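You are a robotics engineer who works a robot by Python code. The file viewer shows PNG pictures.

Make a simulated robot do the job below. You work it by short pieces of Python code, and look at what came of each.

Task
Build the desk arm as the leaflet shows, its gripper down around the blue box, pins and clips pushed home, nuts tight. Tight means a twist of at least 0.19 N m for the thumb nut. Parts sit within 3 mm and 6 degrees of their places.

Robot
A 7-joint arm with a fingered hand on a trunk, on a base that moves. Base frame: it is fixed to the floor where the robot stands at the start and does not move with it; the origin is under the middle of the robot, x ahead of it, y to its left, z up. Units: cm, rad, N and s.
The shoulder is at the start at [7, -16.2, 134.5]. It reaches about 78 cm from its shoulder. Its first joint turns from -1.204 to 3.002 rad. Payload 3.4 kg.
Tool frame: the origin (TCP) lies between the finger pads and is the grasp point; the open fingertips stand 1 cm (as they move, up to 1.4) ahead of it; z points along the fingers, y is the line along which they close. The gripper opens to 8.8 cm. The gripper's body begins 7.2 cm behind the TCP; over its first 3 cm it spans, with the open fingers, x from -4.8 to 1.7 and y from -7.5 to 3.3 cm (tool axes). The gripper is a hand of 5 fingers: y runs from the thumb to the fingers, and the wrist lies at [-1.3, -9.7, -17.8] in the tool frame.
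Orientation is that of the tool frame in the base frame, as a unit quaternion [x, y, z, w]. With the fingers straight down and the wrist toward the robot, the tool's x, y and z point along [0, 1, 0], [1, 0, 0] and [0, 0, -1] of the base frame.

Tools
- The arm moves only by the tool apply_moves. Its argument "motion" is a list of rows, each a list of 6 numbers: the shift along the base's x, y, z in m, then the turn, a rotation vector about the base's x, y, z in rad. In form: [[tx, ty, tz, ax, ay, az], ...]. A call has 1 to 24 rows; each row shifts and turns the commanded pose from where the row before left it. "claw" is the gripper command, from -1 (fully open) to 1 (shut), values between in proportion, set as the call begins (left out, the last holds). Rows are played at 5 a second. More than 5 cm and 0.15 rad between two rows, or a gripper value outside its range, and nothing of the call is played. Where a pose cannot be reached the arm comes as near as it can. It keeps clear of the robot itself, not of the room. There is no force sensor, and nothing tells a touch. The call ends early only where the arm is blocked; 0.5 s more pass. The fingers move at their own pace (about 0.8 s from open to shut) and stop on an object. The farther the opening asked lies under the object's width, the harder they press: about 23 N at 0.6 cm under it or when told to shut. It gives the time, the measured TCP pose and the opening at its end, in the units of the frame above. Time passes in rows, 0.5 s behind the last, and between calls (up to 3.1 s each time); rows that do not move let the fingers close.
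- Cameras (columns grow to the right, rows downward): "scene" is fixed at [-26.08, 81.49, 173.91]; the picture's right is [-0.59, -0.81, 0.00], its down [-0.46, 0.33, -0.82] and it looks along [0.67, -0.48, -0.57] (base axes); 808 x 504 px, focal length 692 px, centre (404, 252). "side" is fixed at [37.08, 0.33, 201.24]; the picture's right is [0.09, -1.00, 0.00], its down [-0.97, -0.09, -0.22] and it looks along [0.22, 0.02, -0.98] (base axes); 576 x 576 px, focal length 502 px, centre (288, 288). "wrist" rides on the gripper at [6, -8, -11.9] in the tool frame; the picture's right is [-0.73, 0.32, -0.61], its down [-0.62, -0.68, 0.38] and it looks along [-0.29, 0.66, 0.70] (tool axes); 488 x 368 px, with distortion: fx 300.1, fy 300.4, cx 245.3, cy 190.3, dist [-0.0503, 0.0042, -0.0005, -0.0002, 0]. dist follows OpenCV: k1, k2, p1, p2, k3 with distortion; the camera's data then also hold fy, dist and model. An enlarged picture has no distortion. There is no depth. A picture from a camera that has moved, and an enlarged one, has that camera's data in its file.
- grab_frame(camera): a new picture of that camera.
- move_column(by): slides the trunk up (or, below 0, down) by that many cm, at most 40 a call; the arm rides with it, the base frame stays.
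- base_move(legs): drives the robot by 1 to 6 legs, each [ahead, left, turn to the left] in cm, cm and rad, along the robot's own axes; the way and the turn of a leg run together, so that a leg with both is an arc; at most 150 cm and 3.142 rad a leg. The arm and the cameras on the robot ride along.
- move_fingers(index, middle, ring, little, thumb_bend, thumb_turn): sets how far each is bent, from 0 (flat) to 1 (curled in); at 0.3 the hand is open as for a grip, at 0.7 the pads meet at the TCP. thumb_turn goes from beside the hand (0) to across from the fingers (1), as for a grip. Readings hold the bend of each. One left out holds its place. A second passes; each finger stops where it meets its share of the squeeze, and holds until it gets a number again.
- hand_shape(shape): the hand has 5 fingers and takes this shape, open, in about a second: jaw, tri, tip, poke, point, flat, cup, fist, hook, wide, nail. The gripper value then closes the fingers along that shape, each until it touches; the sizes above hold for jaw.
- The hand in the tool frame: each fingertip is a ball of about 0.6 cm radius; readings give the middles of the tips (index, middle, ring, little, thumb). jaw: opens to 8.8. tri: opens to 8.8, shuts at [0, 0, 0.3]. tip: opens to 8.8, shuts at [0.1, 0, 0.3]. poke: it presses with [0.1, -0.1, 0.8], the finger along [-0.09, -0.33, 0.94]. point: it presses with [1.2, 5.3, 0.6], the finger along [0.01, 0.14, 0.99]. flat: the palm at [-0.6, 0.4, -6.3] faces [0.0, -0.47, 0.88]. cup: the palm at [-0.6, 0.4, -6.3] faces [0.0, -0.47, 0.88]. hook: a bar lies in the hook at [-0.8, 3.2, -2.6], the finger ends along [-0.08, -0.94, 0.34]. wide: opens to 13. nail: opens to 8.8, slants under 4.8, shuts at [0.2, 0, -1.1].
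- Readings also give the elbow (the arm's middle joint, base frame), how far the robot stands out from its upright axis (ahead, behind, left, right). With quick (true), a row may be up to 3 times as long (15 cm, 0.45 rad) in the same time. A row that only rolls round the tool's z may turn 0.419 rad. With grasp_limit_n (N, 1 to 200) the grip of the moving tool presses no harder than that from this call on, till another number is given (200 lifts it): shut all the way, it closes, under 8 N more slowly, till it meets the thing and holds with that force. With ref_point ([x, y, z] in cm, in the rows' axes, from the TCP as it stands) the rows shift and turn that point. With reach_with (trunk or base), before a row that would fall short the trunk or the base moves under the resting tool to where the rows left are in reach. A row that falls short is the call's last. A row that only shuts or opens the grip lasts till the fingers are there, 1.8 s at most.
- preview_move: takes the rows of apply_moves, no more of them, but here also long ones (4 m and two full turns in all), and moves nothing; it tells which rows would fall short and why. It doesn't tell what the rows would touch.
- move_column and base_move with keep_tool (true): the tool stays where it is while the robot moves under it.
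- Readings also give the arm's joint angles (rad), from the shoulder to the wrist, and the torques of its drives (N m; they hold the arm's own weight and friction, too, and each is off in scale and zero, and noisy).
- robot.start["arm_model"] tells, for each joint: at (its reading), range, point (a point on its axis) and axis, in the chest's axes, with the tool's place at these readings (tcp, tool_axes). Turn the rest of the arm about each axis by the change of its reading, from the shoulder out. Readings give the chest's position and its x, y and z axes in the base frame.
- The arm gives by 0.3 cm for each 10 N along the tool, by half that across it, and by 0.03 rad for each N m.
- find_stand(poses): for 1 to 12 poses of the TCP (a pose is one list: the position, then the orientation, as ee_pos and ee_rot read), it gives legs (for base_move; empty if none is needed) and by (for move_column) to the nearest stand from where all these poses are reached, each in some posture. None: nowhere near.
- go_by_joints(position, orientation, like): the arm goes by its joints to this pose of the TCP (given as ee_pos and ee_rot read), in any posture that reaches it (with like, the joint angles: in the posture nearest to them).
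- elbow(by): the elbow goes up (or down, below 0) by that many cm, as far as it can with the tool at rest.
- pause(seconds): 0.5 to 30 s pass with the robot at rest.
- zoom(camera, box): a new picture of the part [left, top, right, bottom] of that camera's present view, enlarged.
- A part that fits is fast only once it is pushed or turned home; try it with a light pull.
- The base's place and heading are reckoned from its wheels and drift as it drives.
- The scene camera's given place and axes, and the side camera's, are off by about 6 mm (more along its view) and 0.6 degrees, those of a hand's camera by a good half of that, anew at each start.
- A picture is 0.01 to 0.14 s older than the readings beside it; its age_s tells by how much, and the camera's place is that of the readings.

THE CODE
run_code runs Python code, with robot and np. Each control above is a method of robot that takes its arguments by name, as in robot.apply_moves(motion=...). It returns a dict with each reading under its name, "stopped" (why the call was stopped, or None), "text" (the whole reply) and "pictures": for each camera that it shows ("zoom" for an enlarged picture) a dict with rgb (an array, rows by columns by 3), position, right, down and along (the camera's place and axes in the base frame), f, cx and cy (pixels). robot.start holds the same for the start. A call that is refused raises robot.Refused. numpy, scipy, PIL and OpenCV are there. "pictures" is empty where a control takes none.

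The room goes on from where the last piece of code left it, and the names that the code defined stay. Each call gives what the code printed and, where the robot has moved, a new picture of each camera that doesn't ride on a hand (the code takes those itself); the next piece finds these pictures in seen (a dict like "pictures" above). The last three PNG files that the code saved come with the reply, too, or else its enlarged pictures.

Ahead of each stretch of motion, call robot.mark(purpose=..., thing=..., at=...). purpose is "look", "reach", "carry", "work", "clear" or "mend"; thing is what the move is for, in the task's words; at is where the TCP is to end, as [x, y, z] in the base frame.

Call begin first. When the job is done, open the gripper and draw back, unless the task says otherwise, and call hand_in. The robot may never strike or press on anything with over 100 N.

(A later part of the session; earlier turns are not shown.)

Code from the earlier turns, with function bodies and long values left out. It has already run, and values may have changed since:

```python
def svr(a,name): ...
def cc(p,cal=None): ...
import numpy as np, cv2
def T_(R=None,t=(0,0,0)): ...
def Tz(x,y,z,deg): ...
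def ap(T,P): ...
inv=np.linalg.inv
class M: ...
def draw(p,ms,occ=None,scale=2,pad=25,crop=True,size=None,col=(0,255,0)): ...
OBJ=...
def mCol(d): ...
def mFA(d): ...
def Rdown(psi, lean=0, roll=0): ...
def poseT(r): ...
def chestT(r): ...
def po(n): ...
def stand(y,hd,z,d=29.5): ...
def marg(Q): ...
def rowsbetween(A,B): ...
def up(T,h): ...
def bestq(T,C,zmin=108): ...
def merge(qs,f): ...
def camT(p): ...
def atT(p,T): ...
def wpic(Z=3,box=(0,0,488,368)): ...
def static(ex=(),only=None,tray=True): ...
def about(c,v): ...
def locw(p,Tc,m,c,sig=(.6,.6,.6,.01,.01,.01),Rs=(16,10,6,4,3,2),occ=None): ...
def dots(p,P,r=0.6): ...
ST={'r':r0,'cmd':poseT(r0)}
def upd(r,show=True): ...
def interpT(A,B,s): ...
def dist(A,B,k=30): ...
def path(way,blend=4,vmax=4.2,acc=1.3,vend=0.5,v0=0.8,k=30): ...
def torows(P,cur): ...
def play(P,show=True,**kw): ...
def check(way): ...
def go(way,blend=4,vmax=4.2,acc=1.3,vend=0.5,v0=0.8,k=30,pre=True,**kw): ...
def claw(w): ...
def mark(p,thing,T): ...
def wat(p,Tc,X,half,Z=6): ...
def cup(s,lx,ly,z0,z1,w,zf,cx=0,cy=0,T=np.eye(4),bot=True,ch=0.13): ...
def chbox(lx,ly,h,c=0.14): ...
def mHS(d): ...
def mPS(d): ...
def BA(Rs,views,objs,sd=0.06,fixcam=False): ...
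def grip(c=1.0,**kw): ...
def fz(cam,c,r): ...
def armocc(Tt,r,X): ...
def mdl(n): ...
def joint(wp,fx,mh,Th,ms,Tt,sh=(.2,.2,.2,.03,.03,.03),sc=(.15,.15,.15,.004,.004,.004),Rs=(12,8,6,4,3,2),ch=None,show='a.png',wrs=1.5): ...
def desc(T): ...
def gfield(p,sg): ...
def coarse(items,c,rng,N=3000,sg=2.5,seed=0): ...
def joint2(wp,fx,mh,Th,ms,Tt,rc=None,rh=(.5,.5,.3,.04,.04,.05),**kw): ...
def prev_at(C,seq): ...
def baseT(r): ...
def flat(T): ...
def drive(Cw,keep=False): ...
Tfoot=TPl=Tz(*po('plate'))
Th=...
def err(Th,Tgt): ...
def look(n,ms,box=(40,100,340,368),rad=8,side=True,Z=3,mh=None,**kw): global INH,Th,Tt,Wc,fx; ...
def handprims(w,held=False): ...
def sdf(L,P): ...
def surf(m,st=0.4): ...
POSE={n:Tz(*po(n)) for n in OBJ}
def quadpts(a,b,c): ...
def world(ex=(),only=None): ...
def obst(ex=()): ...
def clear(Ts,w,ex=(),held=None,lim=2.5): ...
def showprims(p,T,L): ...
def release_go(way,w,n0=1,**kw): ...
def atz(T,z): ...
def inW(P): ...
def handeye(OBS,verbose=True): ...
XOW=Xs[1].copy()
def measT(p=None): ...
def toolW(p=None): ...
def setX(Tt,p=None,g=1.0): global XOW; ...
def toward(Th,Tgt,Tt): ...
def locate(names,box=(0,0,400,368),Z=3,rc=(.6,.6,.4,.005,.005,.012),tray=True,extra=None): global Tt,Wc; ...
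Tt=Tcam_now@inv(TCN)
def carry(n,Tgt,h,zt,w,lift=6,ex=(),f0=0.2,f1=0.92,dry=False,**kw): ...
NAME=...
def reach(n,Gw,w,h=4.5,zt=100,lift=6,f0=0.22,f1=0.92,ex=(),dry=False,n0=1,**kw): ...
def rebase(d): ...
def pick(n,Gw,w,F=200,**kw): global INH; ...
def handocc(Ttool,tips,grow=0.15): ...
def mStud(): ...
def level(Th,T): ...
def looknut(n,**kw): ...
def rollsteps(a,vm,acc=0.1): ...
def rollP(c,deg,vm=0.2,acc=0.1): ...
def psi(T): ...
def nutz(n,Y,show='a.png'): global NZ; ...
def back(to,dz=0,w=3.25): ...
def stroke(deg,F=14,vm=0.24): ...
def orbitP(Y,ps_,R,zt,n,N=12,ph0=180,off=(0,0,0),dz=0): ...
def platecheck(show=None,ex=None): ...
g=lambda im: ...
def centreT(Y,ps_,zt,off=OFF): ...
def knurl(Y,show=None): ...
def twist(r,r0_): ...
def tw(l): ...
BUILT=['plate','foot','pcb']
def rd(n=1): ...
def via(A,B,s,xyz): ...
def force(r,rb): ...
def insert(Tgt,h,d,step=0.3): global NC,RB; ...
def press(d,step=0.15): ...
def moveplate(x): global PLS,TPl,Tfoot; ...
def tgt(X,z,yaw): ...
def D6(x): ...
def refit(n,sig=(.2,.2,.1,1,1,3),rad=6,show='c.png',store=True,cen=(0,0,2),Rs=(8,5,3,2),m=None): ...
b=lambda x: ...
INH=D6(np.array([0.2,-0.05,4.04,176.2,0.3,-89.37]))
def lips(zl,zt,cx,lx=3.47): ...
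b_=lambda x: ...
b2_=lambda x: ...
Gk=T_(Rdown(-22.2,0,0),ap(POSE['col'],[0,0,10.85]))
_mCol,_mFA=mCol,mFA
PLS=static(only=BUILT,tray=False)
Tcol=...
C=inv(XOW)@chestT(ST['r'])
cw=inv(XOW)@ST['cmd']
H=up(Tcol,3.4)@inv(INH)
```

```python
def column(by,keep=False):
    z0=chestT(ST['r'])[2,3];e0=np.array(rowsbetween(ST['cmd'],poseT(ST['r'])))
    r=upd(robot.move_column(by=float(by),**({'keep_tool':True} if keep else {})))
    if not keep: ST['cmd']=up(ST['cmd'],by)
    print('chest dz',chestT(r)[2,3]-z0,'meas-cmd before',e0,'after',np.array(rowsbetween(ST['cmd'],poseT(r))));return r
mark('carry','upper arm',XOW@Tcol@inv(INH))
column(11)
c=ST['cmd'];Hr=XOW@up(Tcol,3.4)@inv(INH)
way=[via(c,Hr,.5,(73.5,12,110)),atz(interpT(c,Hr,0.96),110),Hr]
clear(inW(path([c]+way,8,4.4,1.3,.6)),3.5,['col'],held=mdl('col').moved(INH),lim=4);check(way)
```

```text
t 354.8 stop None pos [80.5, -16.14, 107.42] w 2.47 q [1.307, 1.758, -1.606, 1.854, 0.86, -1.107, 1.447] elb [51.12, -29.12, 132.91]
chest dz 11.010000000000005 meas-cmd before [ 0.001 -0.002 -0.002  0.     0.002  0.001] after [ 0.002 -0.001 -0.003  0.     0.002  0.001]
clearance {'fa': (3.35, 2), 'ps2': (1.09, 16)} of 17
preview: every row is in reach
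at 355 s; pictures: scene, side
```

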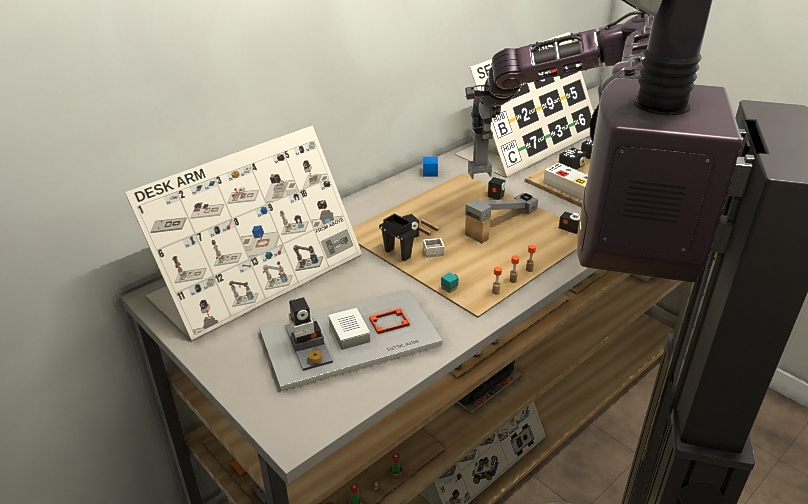

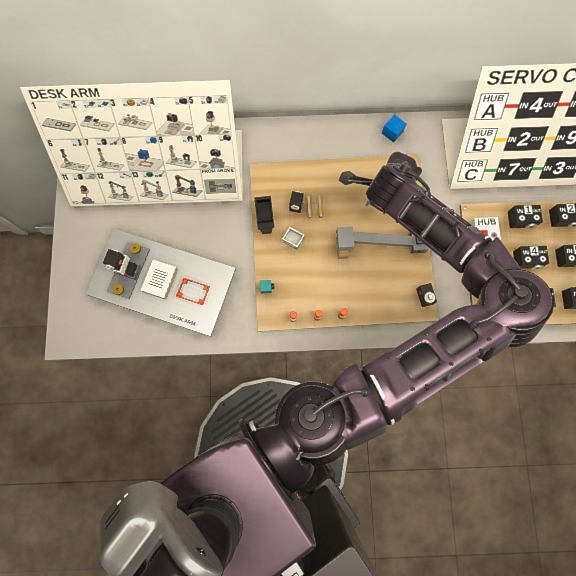

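```python
print(ST['r']['fingertips'])
look('col',static(only=['ps1','fa','box']),box=(0,0,400,368),rad=10,rh=(.3,.3,.3,.05,.05,.05))
```

```text
[[0.71, 1.86, 0.3], [-0.65, 1.86, 0.29], [-1.99, -0.5, -5.39], [-3.08, -0.58, -5.93], [0.07, -2.17, 0.2]]
fit cam [-0.027 -0.011 -0.012  0.    -0.001  0.001] part [-0.001  0.031  0.033 -0.    -0.001  0.005] n [764, 584, 608, 0] med 0.36 inl 0.86 sd [0.009 0.011 0.027 0.001 0.001 0.002]
in hand [ -0.03    0.074  10.906 179.156   0.849  90.748] was [   0.146    0.047   10.836 -179.929    0.814   89.98 ]
tool-XOW residual [ 0.025  0.012 -0.029]
at 355 s; pictures: a.png
```

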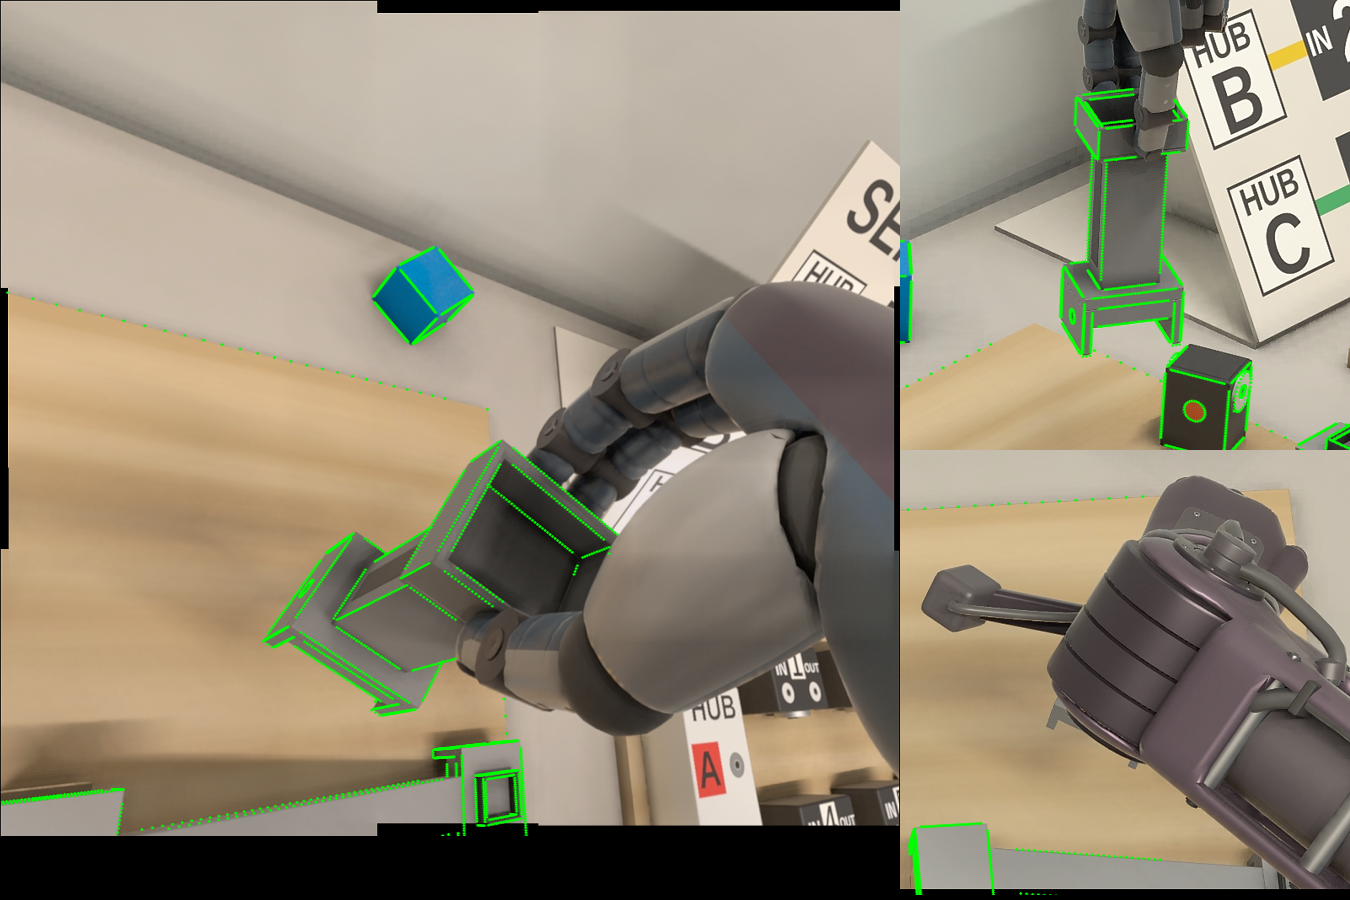

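```python
c=ST['cmd'];Hr=XOW@up(Tcol,3.5)@inv(INH)
way=[via(c,Hr,.5,(73.5,12,110)),atz(interpT(c,Hr,0.96),110),Hr]
go(way,blend=8,vmax=4.4,acc=1.2,vend=.5)
look('col',PLS,box=(0,0,400,368),rad=11);err(Th,Tcol)
```

```text
preview: every row is in reach
t 359.3 stop None pos [64.15, 40.86, 108.04] w 2.42 q [1.408, 0.496, -1.545, 1.491, 1.204, -0.911, 0.415] elb [63.54, 5.2, 127.91]
  rows 17 meas-cmd [ 0.146 -0.101 -0.266] [ 0.002  0.001 -0.002]
fit cam [-0.07   0.03  -0.039 -0.002 -0.004 -0.002] part [ 0.023  0.003  0.033  0.002 -0.002  0.006] n [965, 578, 581, 320] med 0.41 inl 0.82 sd [0.008 0.009 0.024 0.001 0.001 0.002]
in hand [  0.009   0.038  10.897 179.431   0.677  89.006] was [ -0.03    0.074  10.906 179.156   0.849  90.748]
tool-XOW residual [-0.091  0.045  0.044]
error in target frame (cm,deg) [-0.012 -0.044  3.333  0.37   0.     1.618]
at 359 s; pictures: scene, side, a.png
```

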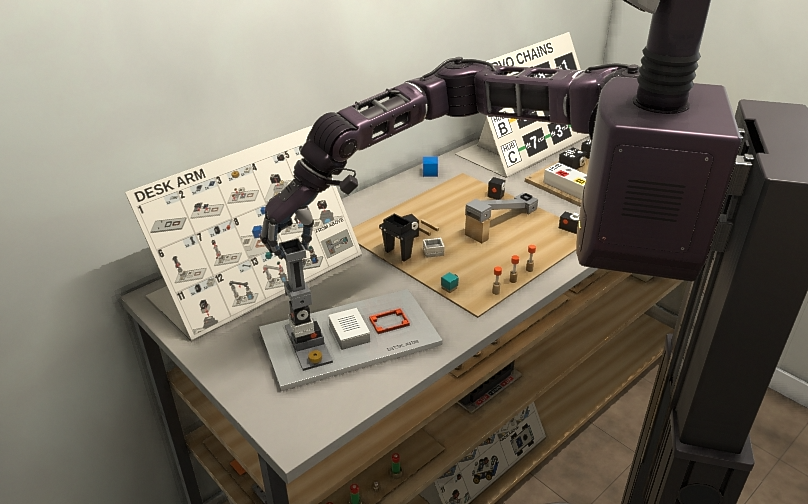

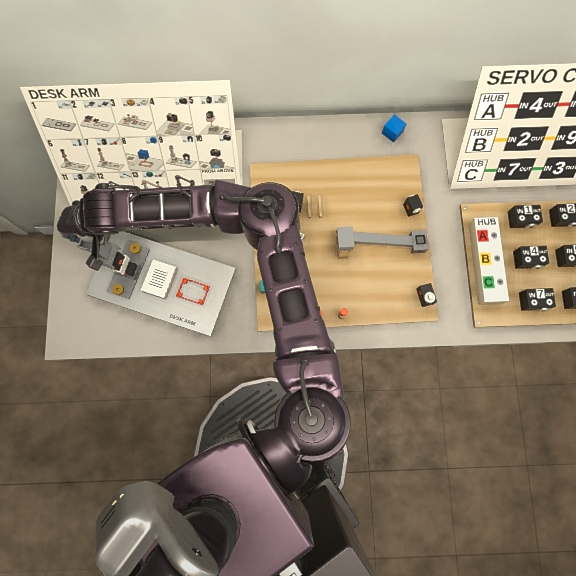

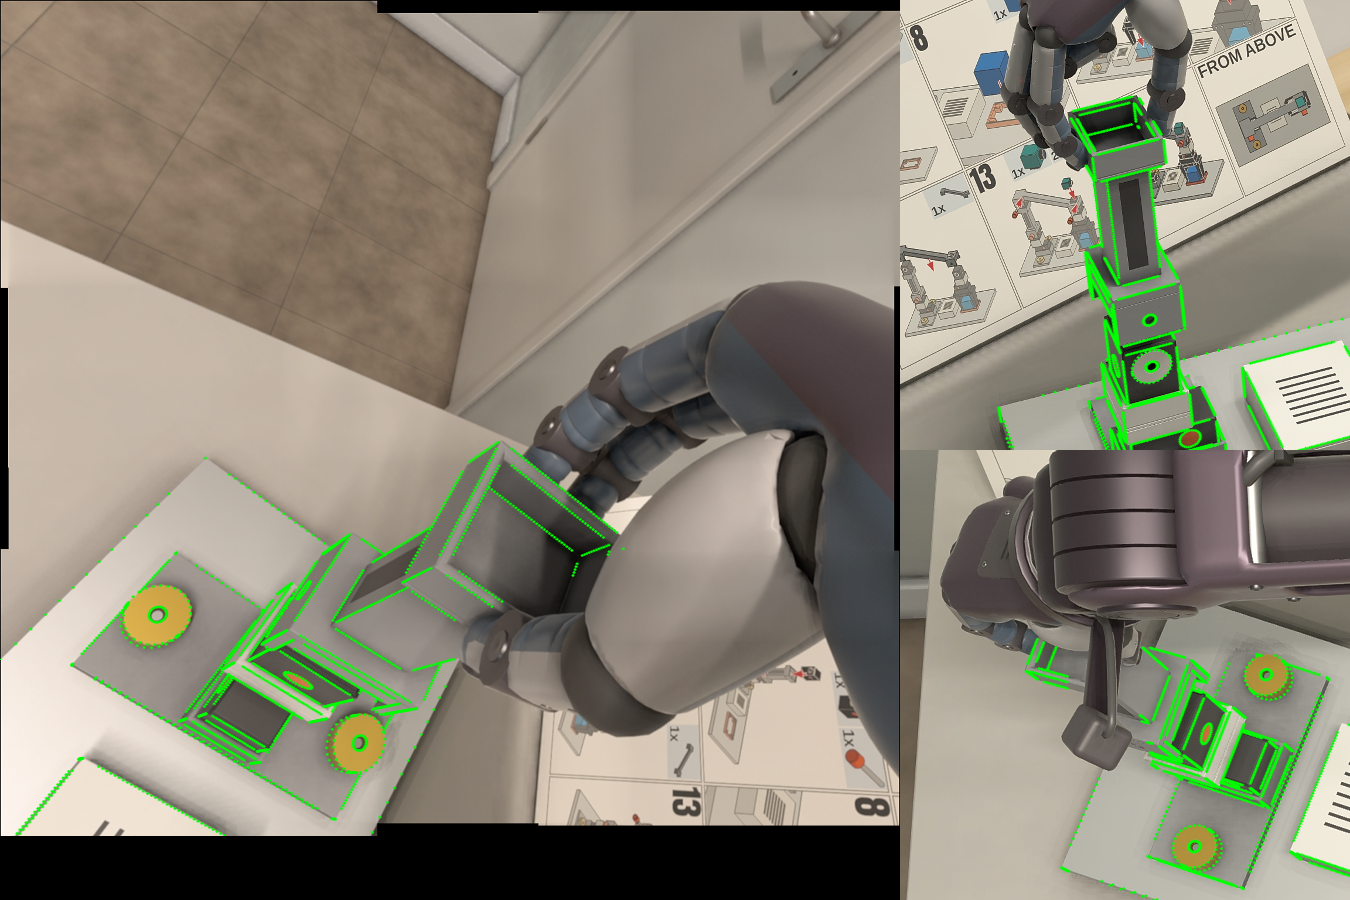

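```python
N=toward(Th,Tcol,Tt);mark('work','upper arm',N);RB=ST['r']
r=play([interpT(ST['cmd'],up(N,2.7),.7)]+[up(N,h) for h in (2.6,2.25,1.9,1.55,1.25)]);force(r,RB)
look('col',PLS,box=(0,0,400,368),rad=11);err(Th,Tcol)
```

```text
t 360.9 stop None pos [63.94, 40.8, 105.93] w 2.42 q [1.368, 0.49, -1.557, 1.491, 1.131, -0.887, 0.471] elb [63.26, 5.14, 127.08]
  rows 6 meas-cmd [ 0.039 -0.195 -0.293] [ 0.002 -0.001  0.001]
force on things (N) [-0.1  0.2 -0.4] moment [ 0.01 -0.07 -0.1 ]
fit cam [ 0.033  0.023 -0.025 -0.001  0.001 -0.003] part [-0.018 -0.022  0.01   0.001 -0.     0.001] n [878, 596, 515, 261] med 0.39 inl 0.86 sd [0.008 0.008 0.023 0.001 0.001 0.002]
in hand [  0.061   0.039  10.893 179.327   0.706  91.16 ] was [  0.009   0.038  10.897 179.431   0.677  89.006]
tool-XOW residual [-0.029  0.058  0.08 ]
error in target frame (cm,deg) [-0.029 -0.019  1.263 -0.225 -0.183 -1.995]
at 361 s; pictures: scene, side, a.png
```

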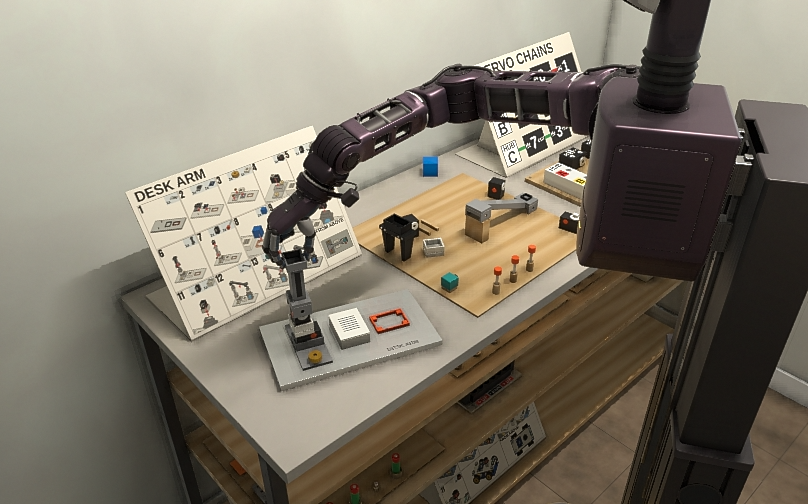

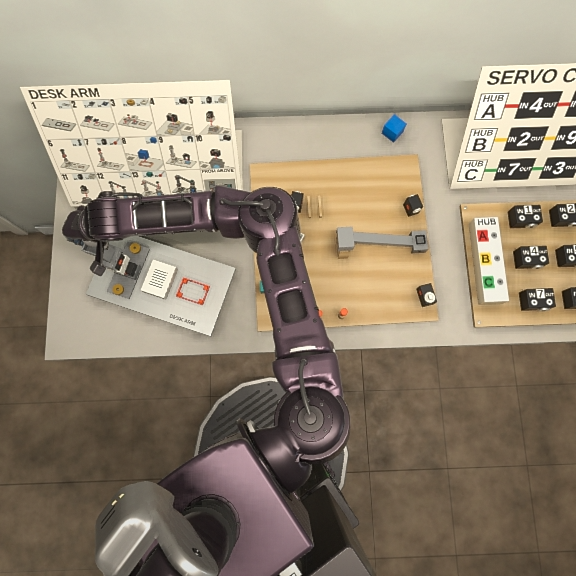

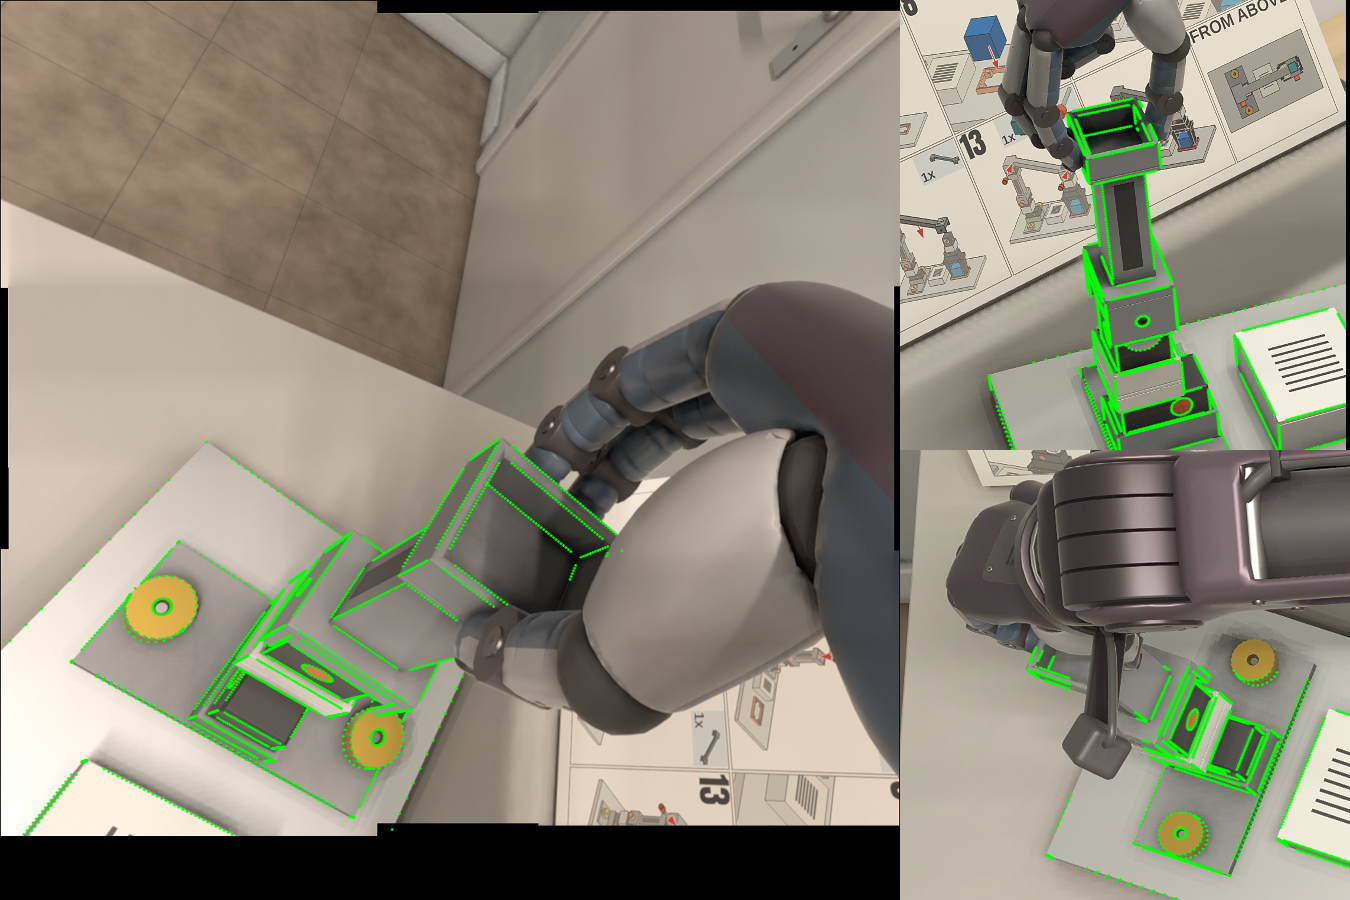

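```python
Tc2=Tcol@Tz(0,0,0,-0.6)
insert(Tc2,1.05,0.25,step=0.26)
look('col',PLS,box=(0,0,400,368),rad=11);err(Th,Tcol)
svr(draw(cc(fz('scene',ap(Th,[0,0,1]),4.5)),M().add(PLS).add(mdl('col'),Th),crop=False,size=900),'b.png')
```

```text
t 362.6 stop None pos [63.99, 40.88, 104.82] w 2.42 q [1.344, 0.482, -1.559, 1.456, 1.147, -0.859, 0.421] elb [63.0, 5.64, 126.3]
  rows 7 meas-cmd [ 0.051 -0.175  0.111] [ 0.005  0.002 -0.002]
force on things (N) [ 0.   0.7 -6.1] moment [-0.05  0.01  0.07]
fit cam [-0.11   0.056  0.016 -0.003 -0.006 -0.001] part [ 0.002 -0.027  0.025 -0.001 -0.001  0.007] n [808, 595, 553, 281] med 0.40 inl 0.85 sd [0.008 0.007 0.023 0.001 0.001 0.002]
in hand [  0.027   0.046  10.859 179.135   0.682  91.053] was [  0.061   0.039  10.893 179.327   0.706  91.16 ]
tool-XOW residual [-0.011  0.003 -0.042]
error in target frame (cm,deg) [-0.027  0.054  0.026 -0.115  0.012 -0.609]
at 363 s; pictures: scene, side, a.png, b.png
```

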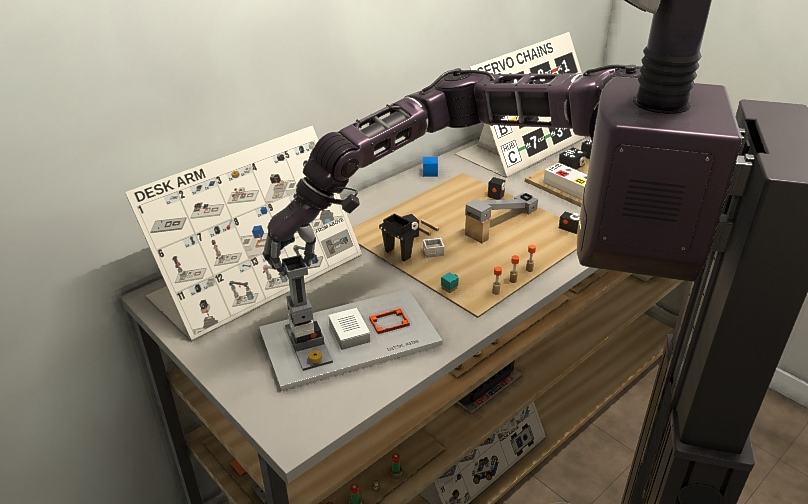

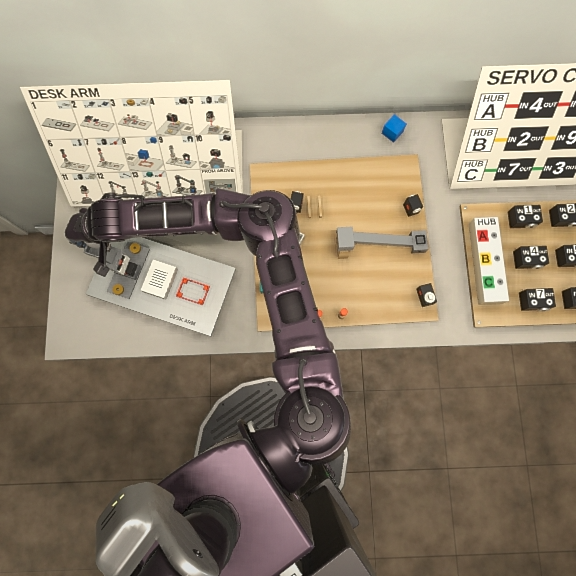

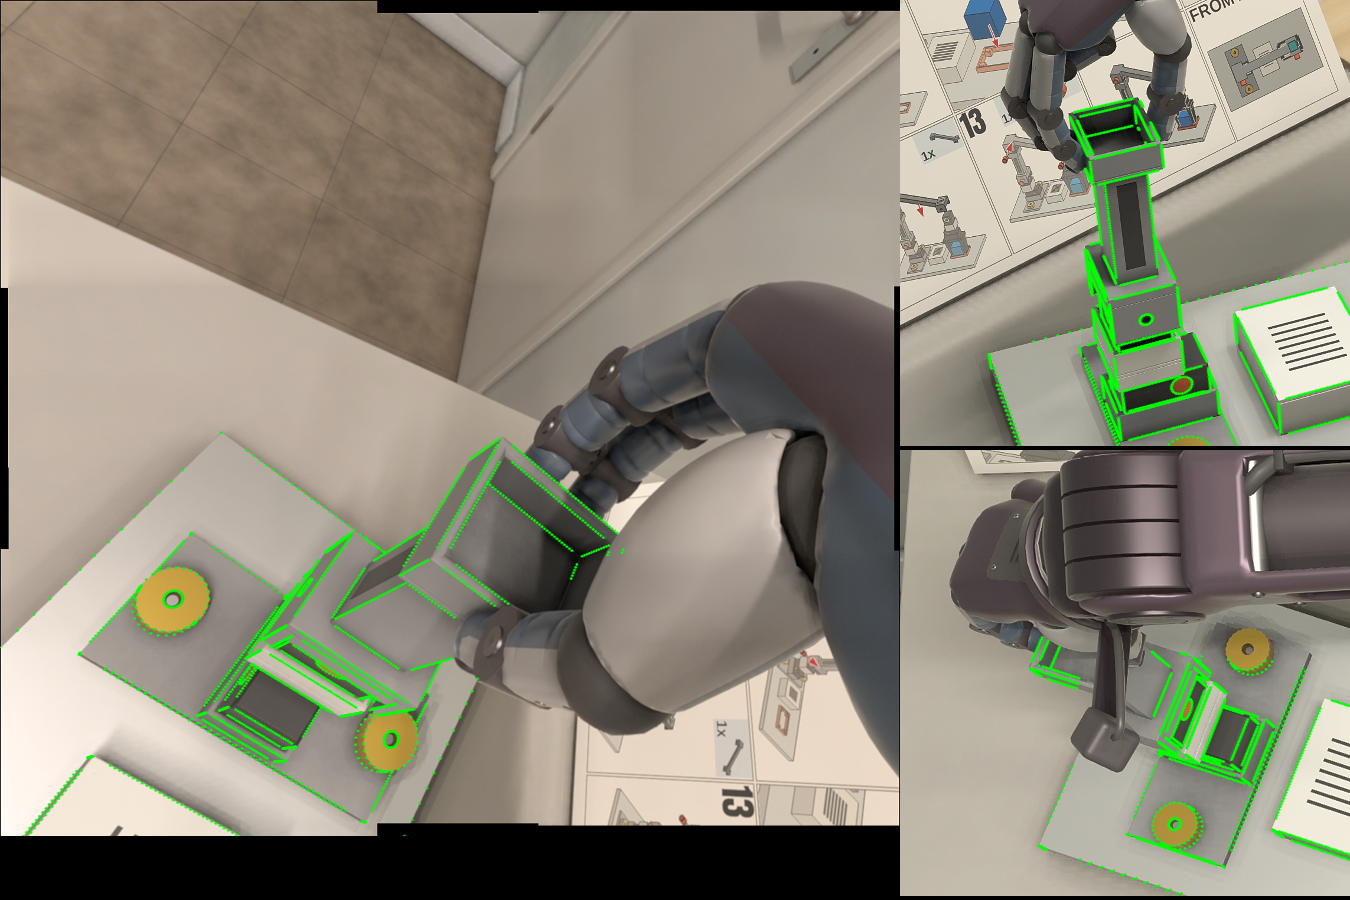

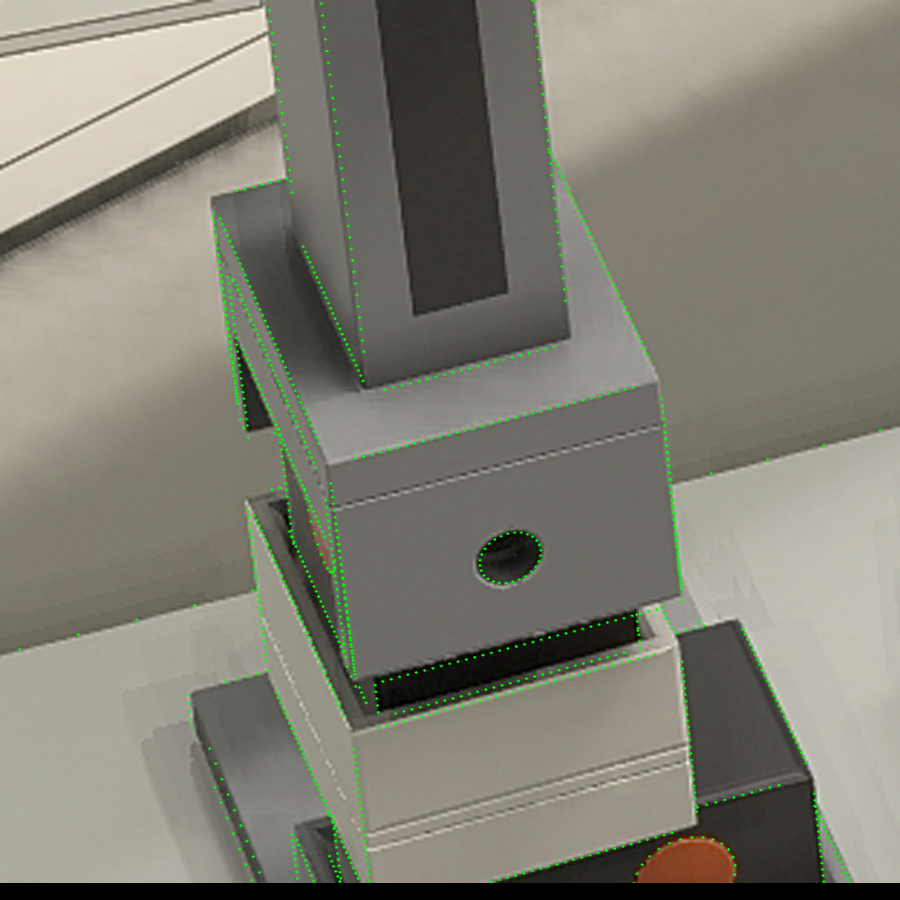

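```python
POSE['col']=Th.copy();BUILT.append('col');PLS=static(only=BUILT,tray=False)
print(desc(inv(TPl)@Th), desc(POSE['pin0']),OBJ['pin0'][1])
print(np.array([j['range'] for j in robot.start['arm_model']['joints']]) if 'joints' in robot.start['arm_model'] else robot.start['arm_model'])
HUB=ap(POSE['col'],[0,0,1.17]);print(HUB,ap(inv(TPl),HUB))
def Rpin(rho,Tref=None):
    # tool z along +Y of plate; rho=0: fingers on top (y up); rho=90: y along +X (index up); -90: y along -X
    R=(TPl if Tref is None else Tref)[:3,:3];z=R[:,1];y=np.cos(np.radians(rho))*R[:,2]+np.sin(np.radians(rho))*R[:,0];return np.c_[np.cross(y,z),y,z]
import time;t0=time.time()
Yv=TPl[:3,1]
for rho in (-150,-120,-90,-60,-30,0,30,60,90,120,150,180):
    A=T_(Rpin(rho),HUB-Yv*3.4);B=T_(Rpin(rho),HUB-Yv*9.5);res=[]
    for y in (15,25,35,45,55):
        for hd in (-15,5,25,45):
            for d in (30,40):
                for z in (112,122,132):
                    Cs=stand(y,hd,z,d);m=bestq(A,Cs,100)[0]
                    if m>0.2: m=min(m,bestq(B,Cs,100)[0])
                    res.append((round(m,2),y,hd,d,z))
    res.sort(reverse=True);print(rho,A[:3,0].round(1),res[:4],round(time.time()-t0))
    if time.time()-t0>100: break
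```

```text
[  -8.9     -0.028    7.531   -0.161    0.003 -179.618] [55.303  0.862 91.761  0.     0.    -0.   ] [0.788 1.2   0.295 3.887 0.772 6.039]
{'at': [1.05505, 1.93854, -1.4022, 2.30174, 1.09973, -0.6456, 0.63739], 'range': [[-1.15192, 2.96706], [-0.40143, 2.56563], [-2.56563, 2.56563], [0.03491, 2.51327], [-2.86234, 2.86234], [-1.41372, 1.41372], [-3.00197, 3.00197]], 'point': [[7.05, -9.19, 0.02], [7.05, -15.85, 0.04], [4.15, -24.49, 1.7], [-0.09, -45.67, 4.71], [8.16, -45.34, 1.59], [23.54, -38.98, -4.59], [26.84, -38.99, -8.99]], 'axis': [[0.0, -1.0, 0.0024], [-0.4934, -0.0021, -0.8698], [-0.3127, -0.9327, 0.1796], [0.3502, 0.0626, 0.9346], [0.8661, 0.3582, -0.3486], [0.4767, -0.8017, 0.3606], [0.6014, -0.0018, -0.799]], 'slides': [False, False, False, False, False, False, False], 'tcp': [33.21, -37.76, -22.39], 'tool_axes': [[-0.0014, 1.0, -0.0033], [1.0, 0.0014, -0.0006], [-0.0006, -0.0033, -1.0]]}
[63.484 41.184 95.225] [-8.9   -0.031  8.701]
-150 [-0.2 -0.8 -0.5] [(np.float64(0.61), 55, 5, 40, 132), (np.float64(0.59), 55, -15, 40, 132), (np.float64(0.53), 55, -15, 30, 132), (np.float64(0.5), 55, 25, 40, 132)] 1
-120 [-0.1 -0.5 -0.9] [(np.float64(0.78), 55, -15, 40, 132), (np.float64(0.74), 45, 5, 40, 132), (np.float64(0.72), 55, 5, 40, 132), (np.float64(0.65), 45, -15, 30, 132)] 1
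-90 [ 0.  0. -1.] [(np.float64(0.9), 55, 5, 40, 132), (np.float64(0.77), 55, 25, 40, 132), (np.float64(0.77), 55, -15, 30, 132), (np.float64(0.74), 55, -15, 40, 132)] 2
-60 [ 0.1  0.5 -0.9] [(np.float64(0.73), 55, 5, 40, 132), (np.float64(0.73), 55, 5, 30, 132), (np.float64(0.72), 55, -15, 30, 132), (np.float64(0.7), 55, 25, 40, 132)] 3
-30 [ 0.2  0.8 -0.5] [(np.float64(0.35), 55, 5, 30, 132), (np.float64(0.33), 55, 25, 40, 132), (np.float64(0.25), 55, 5, 40, 132), (np.float64(0.24), 55, 25, 30, 132)] 3
0 [ 0.2  1.  -0. ] [(np.float64(0.07), 55, 25, 40, 132), (np.float64(0.05), 55, 25, 30, 132), (np.float64(-0.06), 55, 5, 30, 132), (np.float64(-0.06), 55, -15, 40, 122)] 4
30 [0.2 0.8 0.5] [(np.float64(-0.11), 55, 25, 40, 132), (np.float64(-0.18), 55, 45, 40, 132), (np.float64(-0.2), 55, 25, 30, 132), (np.float64(-0.22), 55, -15, 40, 122)] 4
60 [0.1 0.5 0.9] [(np.float64(-0.17), 55, 25, 40, 132), (np.float64(-0.21), 55, 45, 40, 132), (np.float64(-0.24), 55, -15, 40, 122), (np.float64(-0.26), 55, 25, 30, 132)] 4
90 [0. 0. 1.] [(np.float64(-0.12), 55, 25, 40, 132), (np.float64(-0.15), 55, 45, 40, 112), (np.float64(-0.15), 55, 5, 40, 132), (np.float64(-0.19), 45, -15, 40, 122)] 5
120 [-0.1 -0.5  0.9] [(np.float64(0.12), 55, -15, 40, 132), (np.float64(-0.01), 55, 45, 40, 112), (np.float64(-0.02), 55, 25, 40, 132), (np.float64(-0.02), 55, -15, 40, 112)] 5
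150 [-0.2 -0.8  0.5] [(np.float64(0.15), 55, -15, 40, 112), (np.float64(0.14), 55, 25, 40, 132), (np.float64(0.13), 55, 45, 40, 112), (np.float64(0.13), 55, -15, 40, 122)] 5
180 [-0.2 -1.   0. ] [(np.float64(0.26), 55, 25, 40, 132), (np.float64(0.25), 55, 25, 30, 132), (np.float64(0.24), 55, 5, 40, 132), (np.float64(0.23), 55, -15, 40, 112)] 6
at 363 s; pictures: none, as the robot has not moved
```

```python
C=inv(XOW)@chestT(ST['r']);print(desc(C))
Tpt=POSE['col']@Tz(0,0,10.0,0)
cw=inv(XOW)@ST['cmd']
for n,ps in (('ps1',-65.2),('ps1',24.8),('ps3',83.6)):
  for lean,roll in ((0,0),(0,10),(-10,0),(-10,10),(0,-10)):
    G=T_(Rdown(ps,lean,roll),ap(POSE[n],[0,0,3.85]))
    Pc=Tpt@inv(POSE[n])@G
    if abs(psi(Pc)-50)>70: Pc=Tpt@Tz(0,0,0,180)@inv(POSE[n])@G
    print(n,ps,lean,roll,round(psi(Pc)),round(bestq(G,C)[0],2),round(bestq(Pc,C)[0],2),end=' ');clear([up(G,h) for h in np.arange(0,9,.5)],4.4,[n])
    way=[up(cw,4),via(cw,G,.5,(74,10,108)),up(G,9),G,up(G,9),via(G,Pc,.5,(74,10,113)),up(Pc,5),Pc]
    print('     ',prev_at(C,way)[:150])
```

```text
[ 18.554   4.695 132.789   0.051   0.073  39.783]
ps1 -65.2 0 0 77 0.57 0.67 clearance {} of 18
      every row is in reach
ps1 -65.2 0 10 77 0.68 0.75 clearance {} of 18
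      every row is in reach
ps1 -65.2 -10 0 77 0.64 0.58 clearance {} of 18
      every row is in reach
ps1 -65.2 -10 10 77 0.8 0.64 clearance {} of 18
      every row is in reach
ps1 -65.2 0 -10 77 0.49 0.61 clearance {} of 18
      every row is in reach
ps1 24.8 0 0 -13 0.48 0.14 clearance {} of 18
      would fall short: row 4, 5 (row 4: joint 3, 5 at its end (1 is at the shoulder); short by 8.1 cm and 0.0 rad; another posture of the arm reaches the l
ps1 24.8 0 10 -13 -1 0.22 clearance {} of 18
      would fall short: row 3, 4, 5 (row 3: joint 3, 5 at its end (1 is at the shoulder); short by 3.4 cm and 0.035 rad; another posture of the arm reaches 
ps1 24.8 -10 0 -13 -1 0.21 clearance {} of 18
      every row is in reach
ps1 24.8 -10 10 -13 -1 0.27 clearance {} of 18
      would fall short: row 4, 5 (row 4: joint 5 at its end (1 is at the shoulder); short by 6.4 cm and 0.0 rad; another posture of the arm reaches the last
ps1 24.8 0 -10 -13 0.82 0.07 clearance {} of 18
      would fall short: row 6, 7, 8 (row 6: joint 2, 5 at its end (1 is at the shoulder); short by 18.2 cm and 0.157 rad; another posture of the arm reaches
ps3 83.6 0 0 77 0.6 0.67 clearance {'gr': (1.78, 2)} of 18
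      every row is in reach
ps3 83.6 0 10 77 -1 0.75 clearance {'gr': (1.87, 2)} of 18
      would fall short: row 4 (row 4: the arm is stretched; short by 2.5 cm and 0.0 rad; another posture of the arm reaches the last pose; with reach_with t
ps3 83.6 -10 0 77 0.64 0.58 clearance {'gr': (1.28, 1)} of 18
      every row is in reach
ps3 83.6 -10 10 77 -1 0.64 clearance {'gr': (1.5, 0)} of 18
      would fall short: row 4 (row 4: the arm is stretched; short by 1.7 cm and 0.0 rad; another posture of the arm reaches the last pose; with reach_with t
ps3 83.6 0 -10 77 0.87 0.61 clearance {'gr': (1.64, 0)} of 18
      every row is in reach
at 363 s; pictures: scene, side
```

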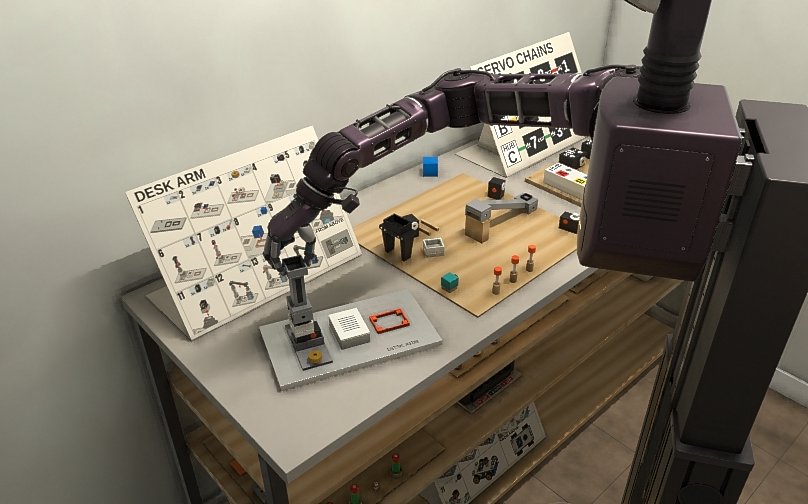

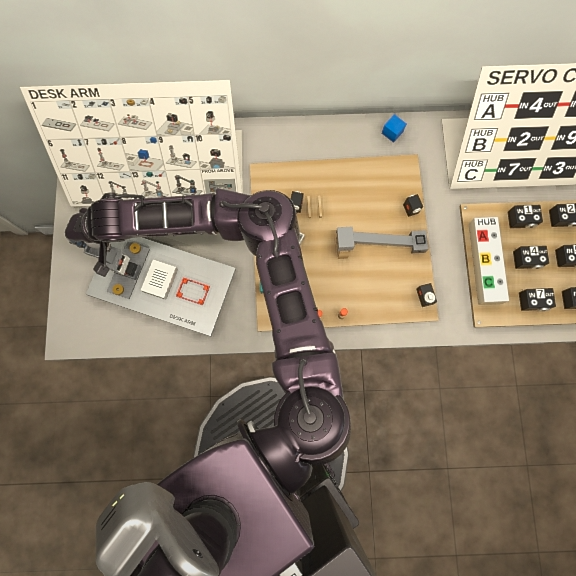

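```python
Gp=T_(Rdown(-65.2,0,0),ap(POSE['ps1'],[0,0,3.85]))
if reach('ps1',Gp,5.2,h=3.5,zt=101,lift=3.5,dry=True):
    reach('ps1',Gp,5.2,h=3.5,zt=101,lift=3.5,n0=2)
    locate(['ps1','fa','hsB'])
    refit('col',sig=(.2,.2,.1,1,1,3),show='b.png',cen=(0,0,5),rad=9)
```

```text
clearance {'col': (0.54, 0), 'ps1': (2.38, 20)} of 21
preview: every row is in reach
clearance {'col': (0.54, 0), 'ps1': (2.38, 20)} of 21
preview: every row is in reach
t 369.0 stop None pos [84.33, -26.14, 92.84] w 5.35 q [0.948, 1.347, -1.686, 1.058, 1.038, -0.965, 1.951] elb [58.13, -21.26, 126.87]
  rows 23 meas-cmd [ 0.002 -0.275 -0.063] [0.007 0.002 0.003]
fit cam [-0.004 -0.02  -0.042 -0.002 -0.    -0.   ] part [0. 0. 0. 0. 0. 0.] n [410] med 0.40 inl 0.87 sd [0. 0. 0. 0. 0. 0.]
tool [  84.716  -25.769   92.856 -179.664   -0.411   25.328] resid [ 0.008 -0.135 -0.183  0.206 -0.274  0.255]
col shift [ 0.011  0.001  0.018  0.087 -0.042  0.153] sd [0.005 0.007 0.007 0.05  0.039 0.107] [722, 728] 0.87 in plate [  -8.91    -0.029    7.55    -0.074   -0.038 -179.464]
at 369 s; pictures: scene, side, a.png, b.png
```

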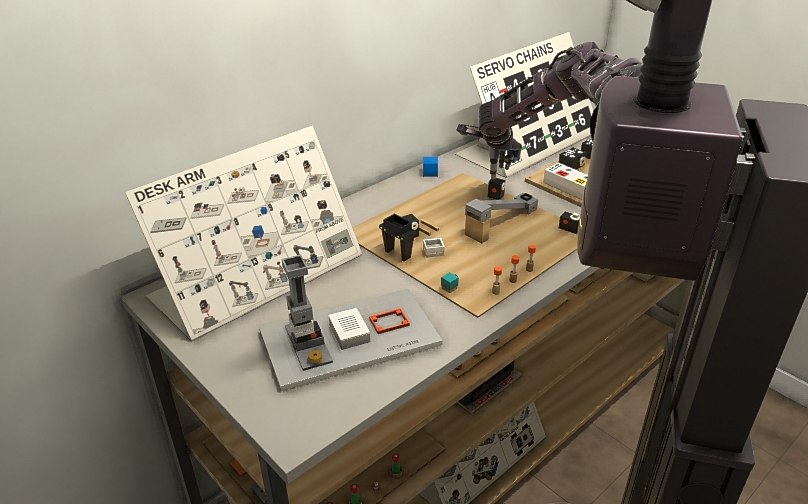

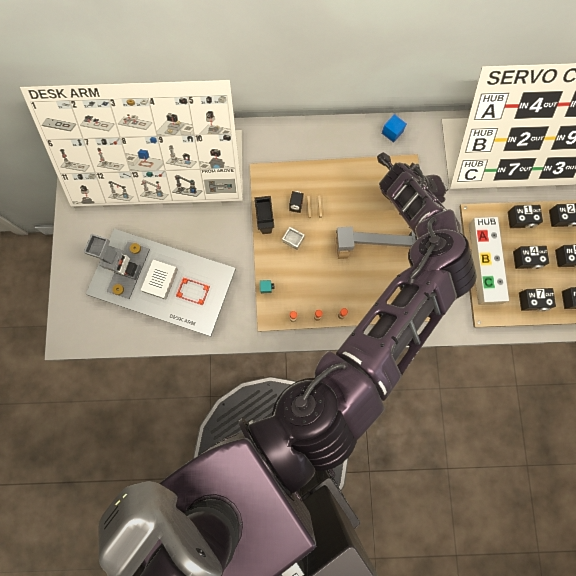

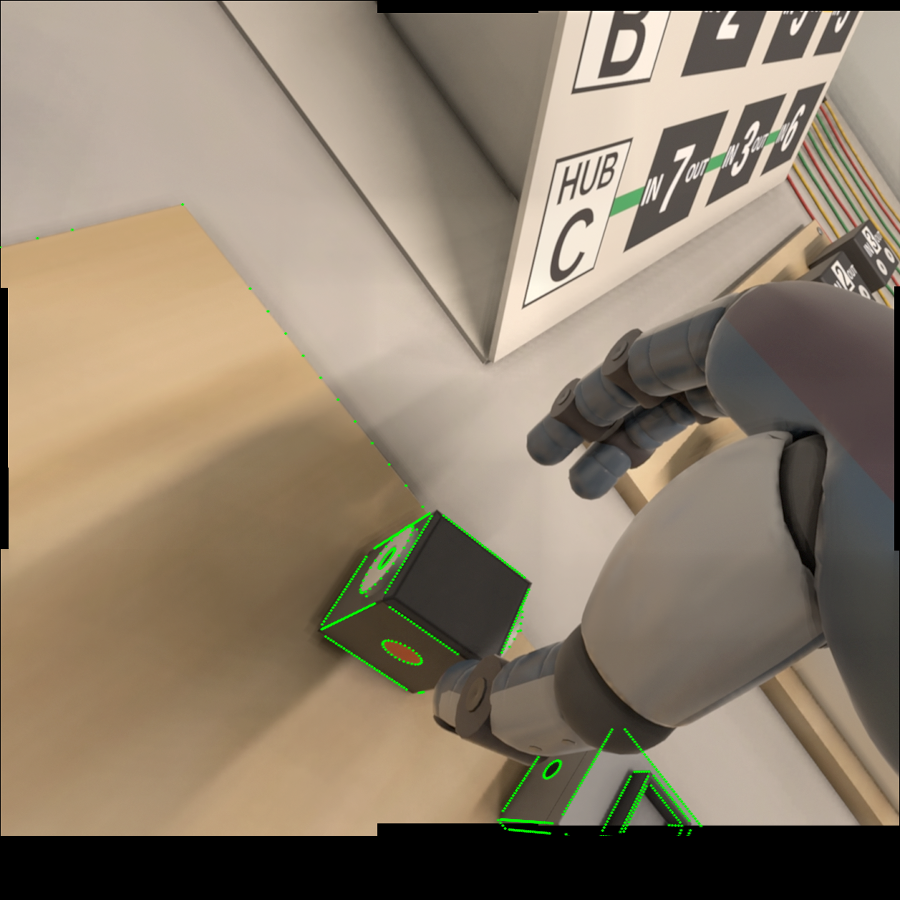

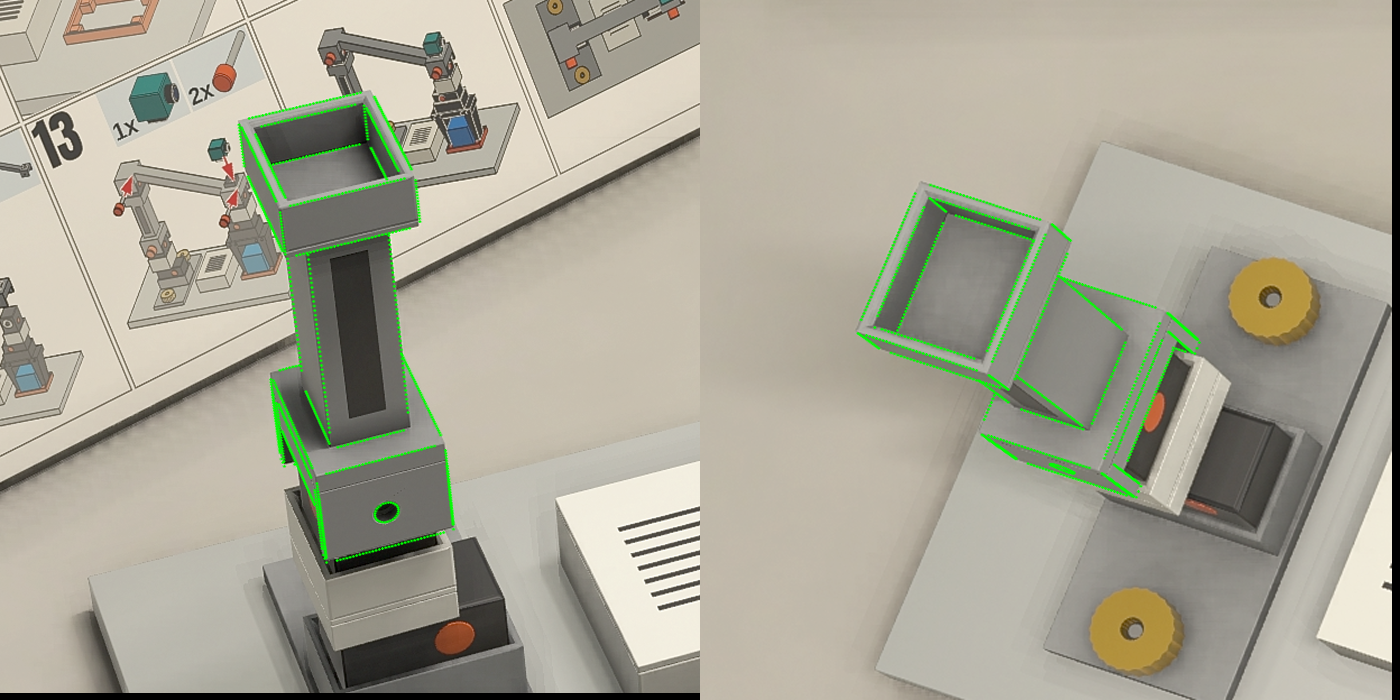

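```python
PLS=static(only=BUILT,tray=False)
pick('ps1',Gp,4.5)
look('ps1',static(only=['fa','hsB']),box=(0,0,400,368))
Tpt=POSE['col']@Tz(0,0,10.0,0)
if abs(psi(Tpt@inv(INH))-76)>30: Tpt=Tpt@Tz(0,0,0,180)
def carry2(n,Tgt,h,mids,w,lift=6,ex=(),dry=False,blend=8,app=2.0,**kw):
    H=XOW@up(Tgt,h)@inv(INH);c=ST['cmd']
    way=[up(c,lift)]+[via(c,H,s,p) for s,p in mids]+[up(H,app),H]
    P=path([c]+way,blend,4.4,1.3,.6);clear(inW(P),w,[n]+list(ex),held=mdl(n).moved(INH),lim=3.5)
    if dry: return check(way)
    mark('carry',NAME[n],XOW@Tgt@inv(INH));return go(way,blend=blend,vmax=4.4,acc=1.3,vend=.6,**kw)
mids=[(.35,(78,-3,106)),(.9,(66,35,114.5))]
carry2('ps1',Tpt,2.6,mids,2.8,lift=9,dry=True)
```

```text
preview: every row is in reach
t 370.0 stop None pos [84.42, -25.66, 89.43] w 4.33 q [0.876, 1.241, -1.691, 0.922, 1.058, -0.906, 1.972] elb [59.25, -19.12, 124.36]
  rows 3 meas-cmd [ 0.094 -0.204 -0.198] [ 0.004 -0.005  0.006]
t 371.7 stop None pos [84.43, -25.66, 89.47] w 2.08 q [0.876, 1.241, -1.691, 0.923, 1.058, -0.908, 1.974] elb [59.25, -19.12, 124.36]
  tips [[0.76, 1.71, 0.34], [-0.78, 1.58, 0.35], [-2.14, -0.57, -5.01], [-3.01, -0.65, -5.51], [0.06, -1.82, 0.16]]
fit cam [-0.005 -0.028 -0.019 -0.    -0.001  0.001] part [0.001 0.028 0.026 0.005 0.004 0.003] n [229, 201, 227, 0] med 0.46 inl 0.82 sd [0.015 0.025 0.035 0.006 0.004 0.004]
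in hand [ -0.203  -0.125   3.921 179.968  -1.882  91.502] was [ -0.      0.      3.85  180.      0.     90.005]
tool-XOW residual [ 0.034 -0.063 -0.127]
clearance {'col': (1.27, 21)} of 22
preview: every row is in reach
at 372 s; pictures: scene, side, a.png
```

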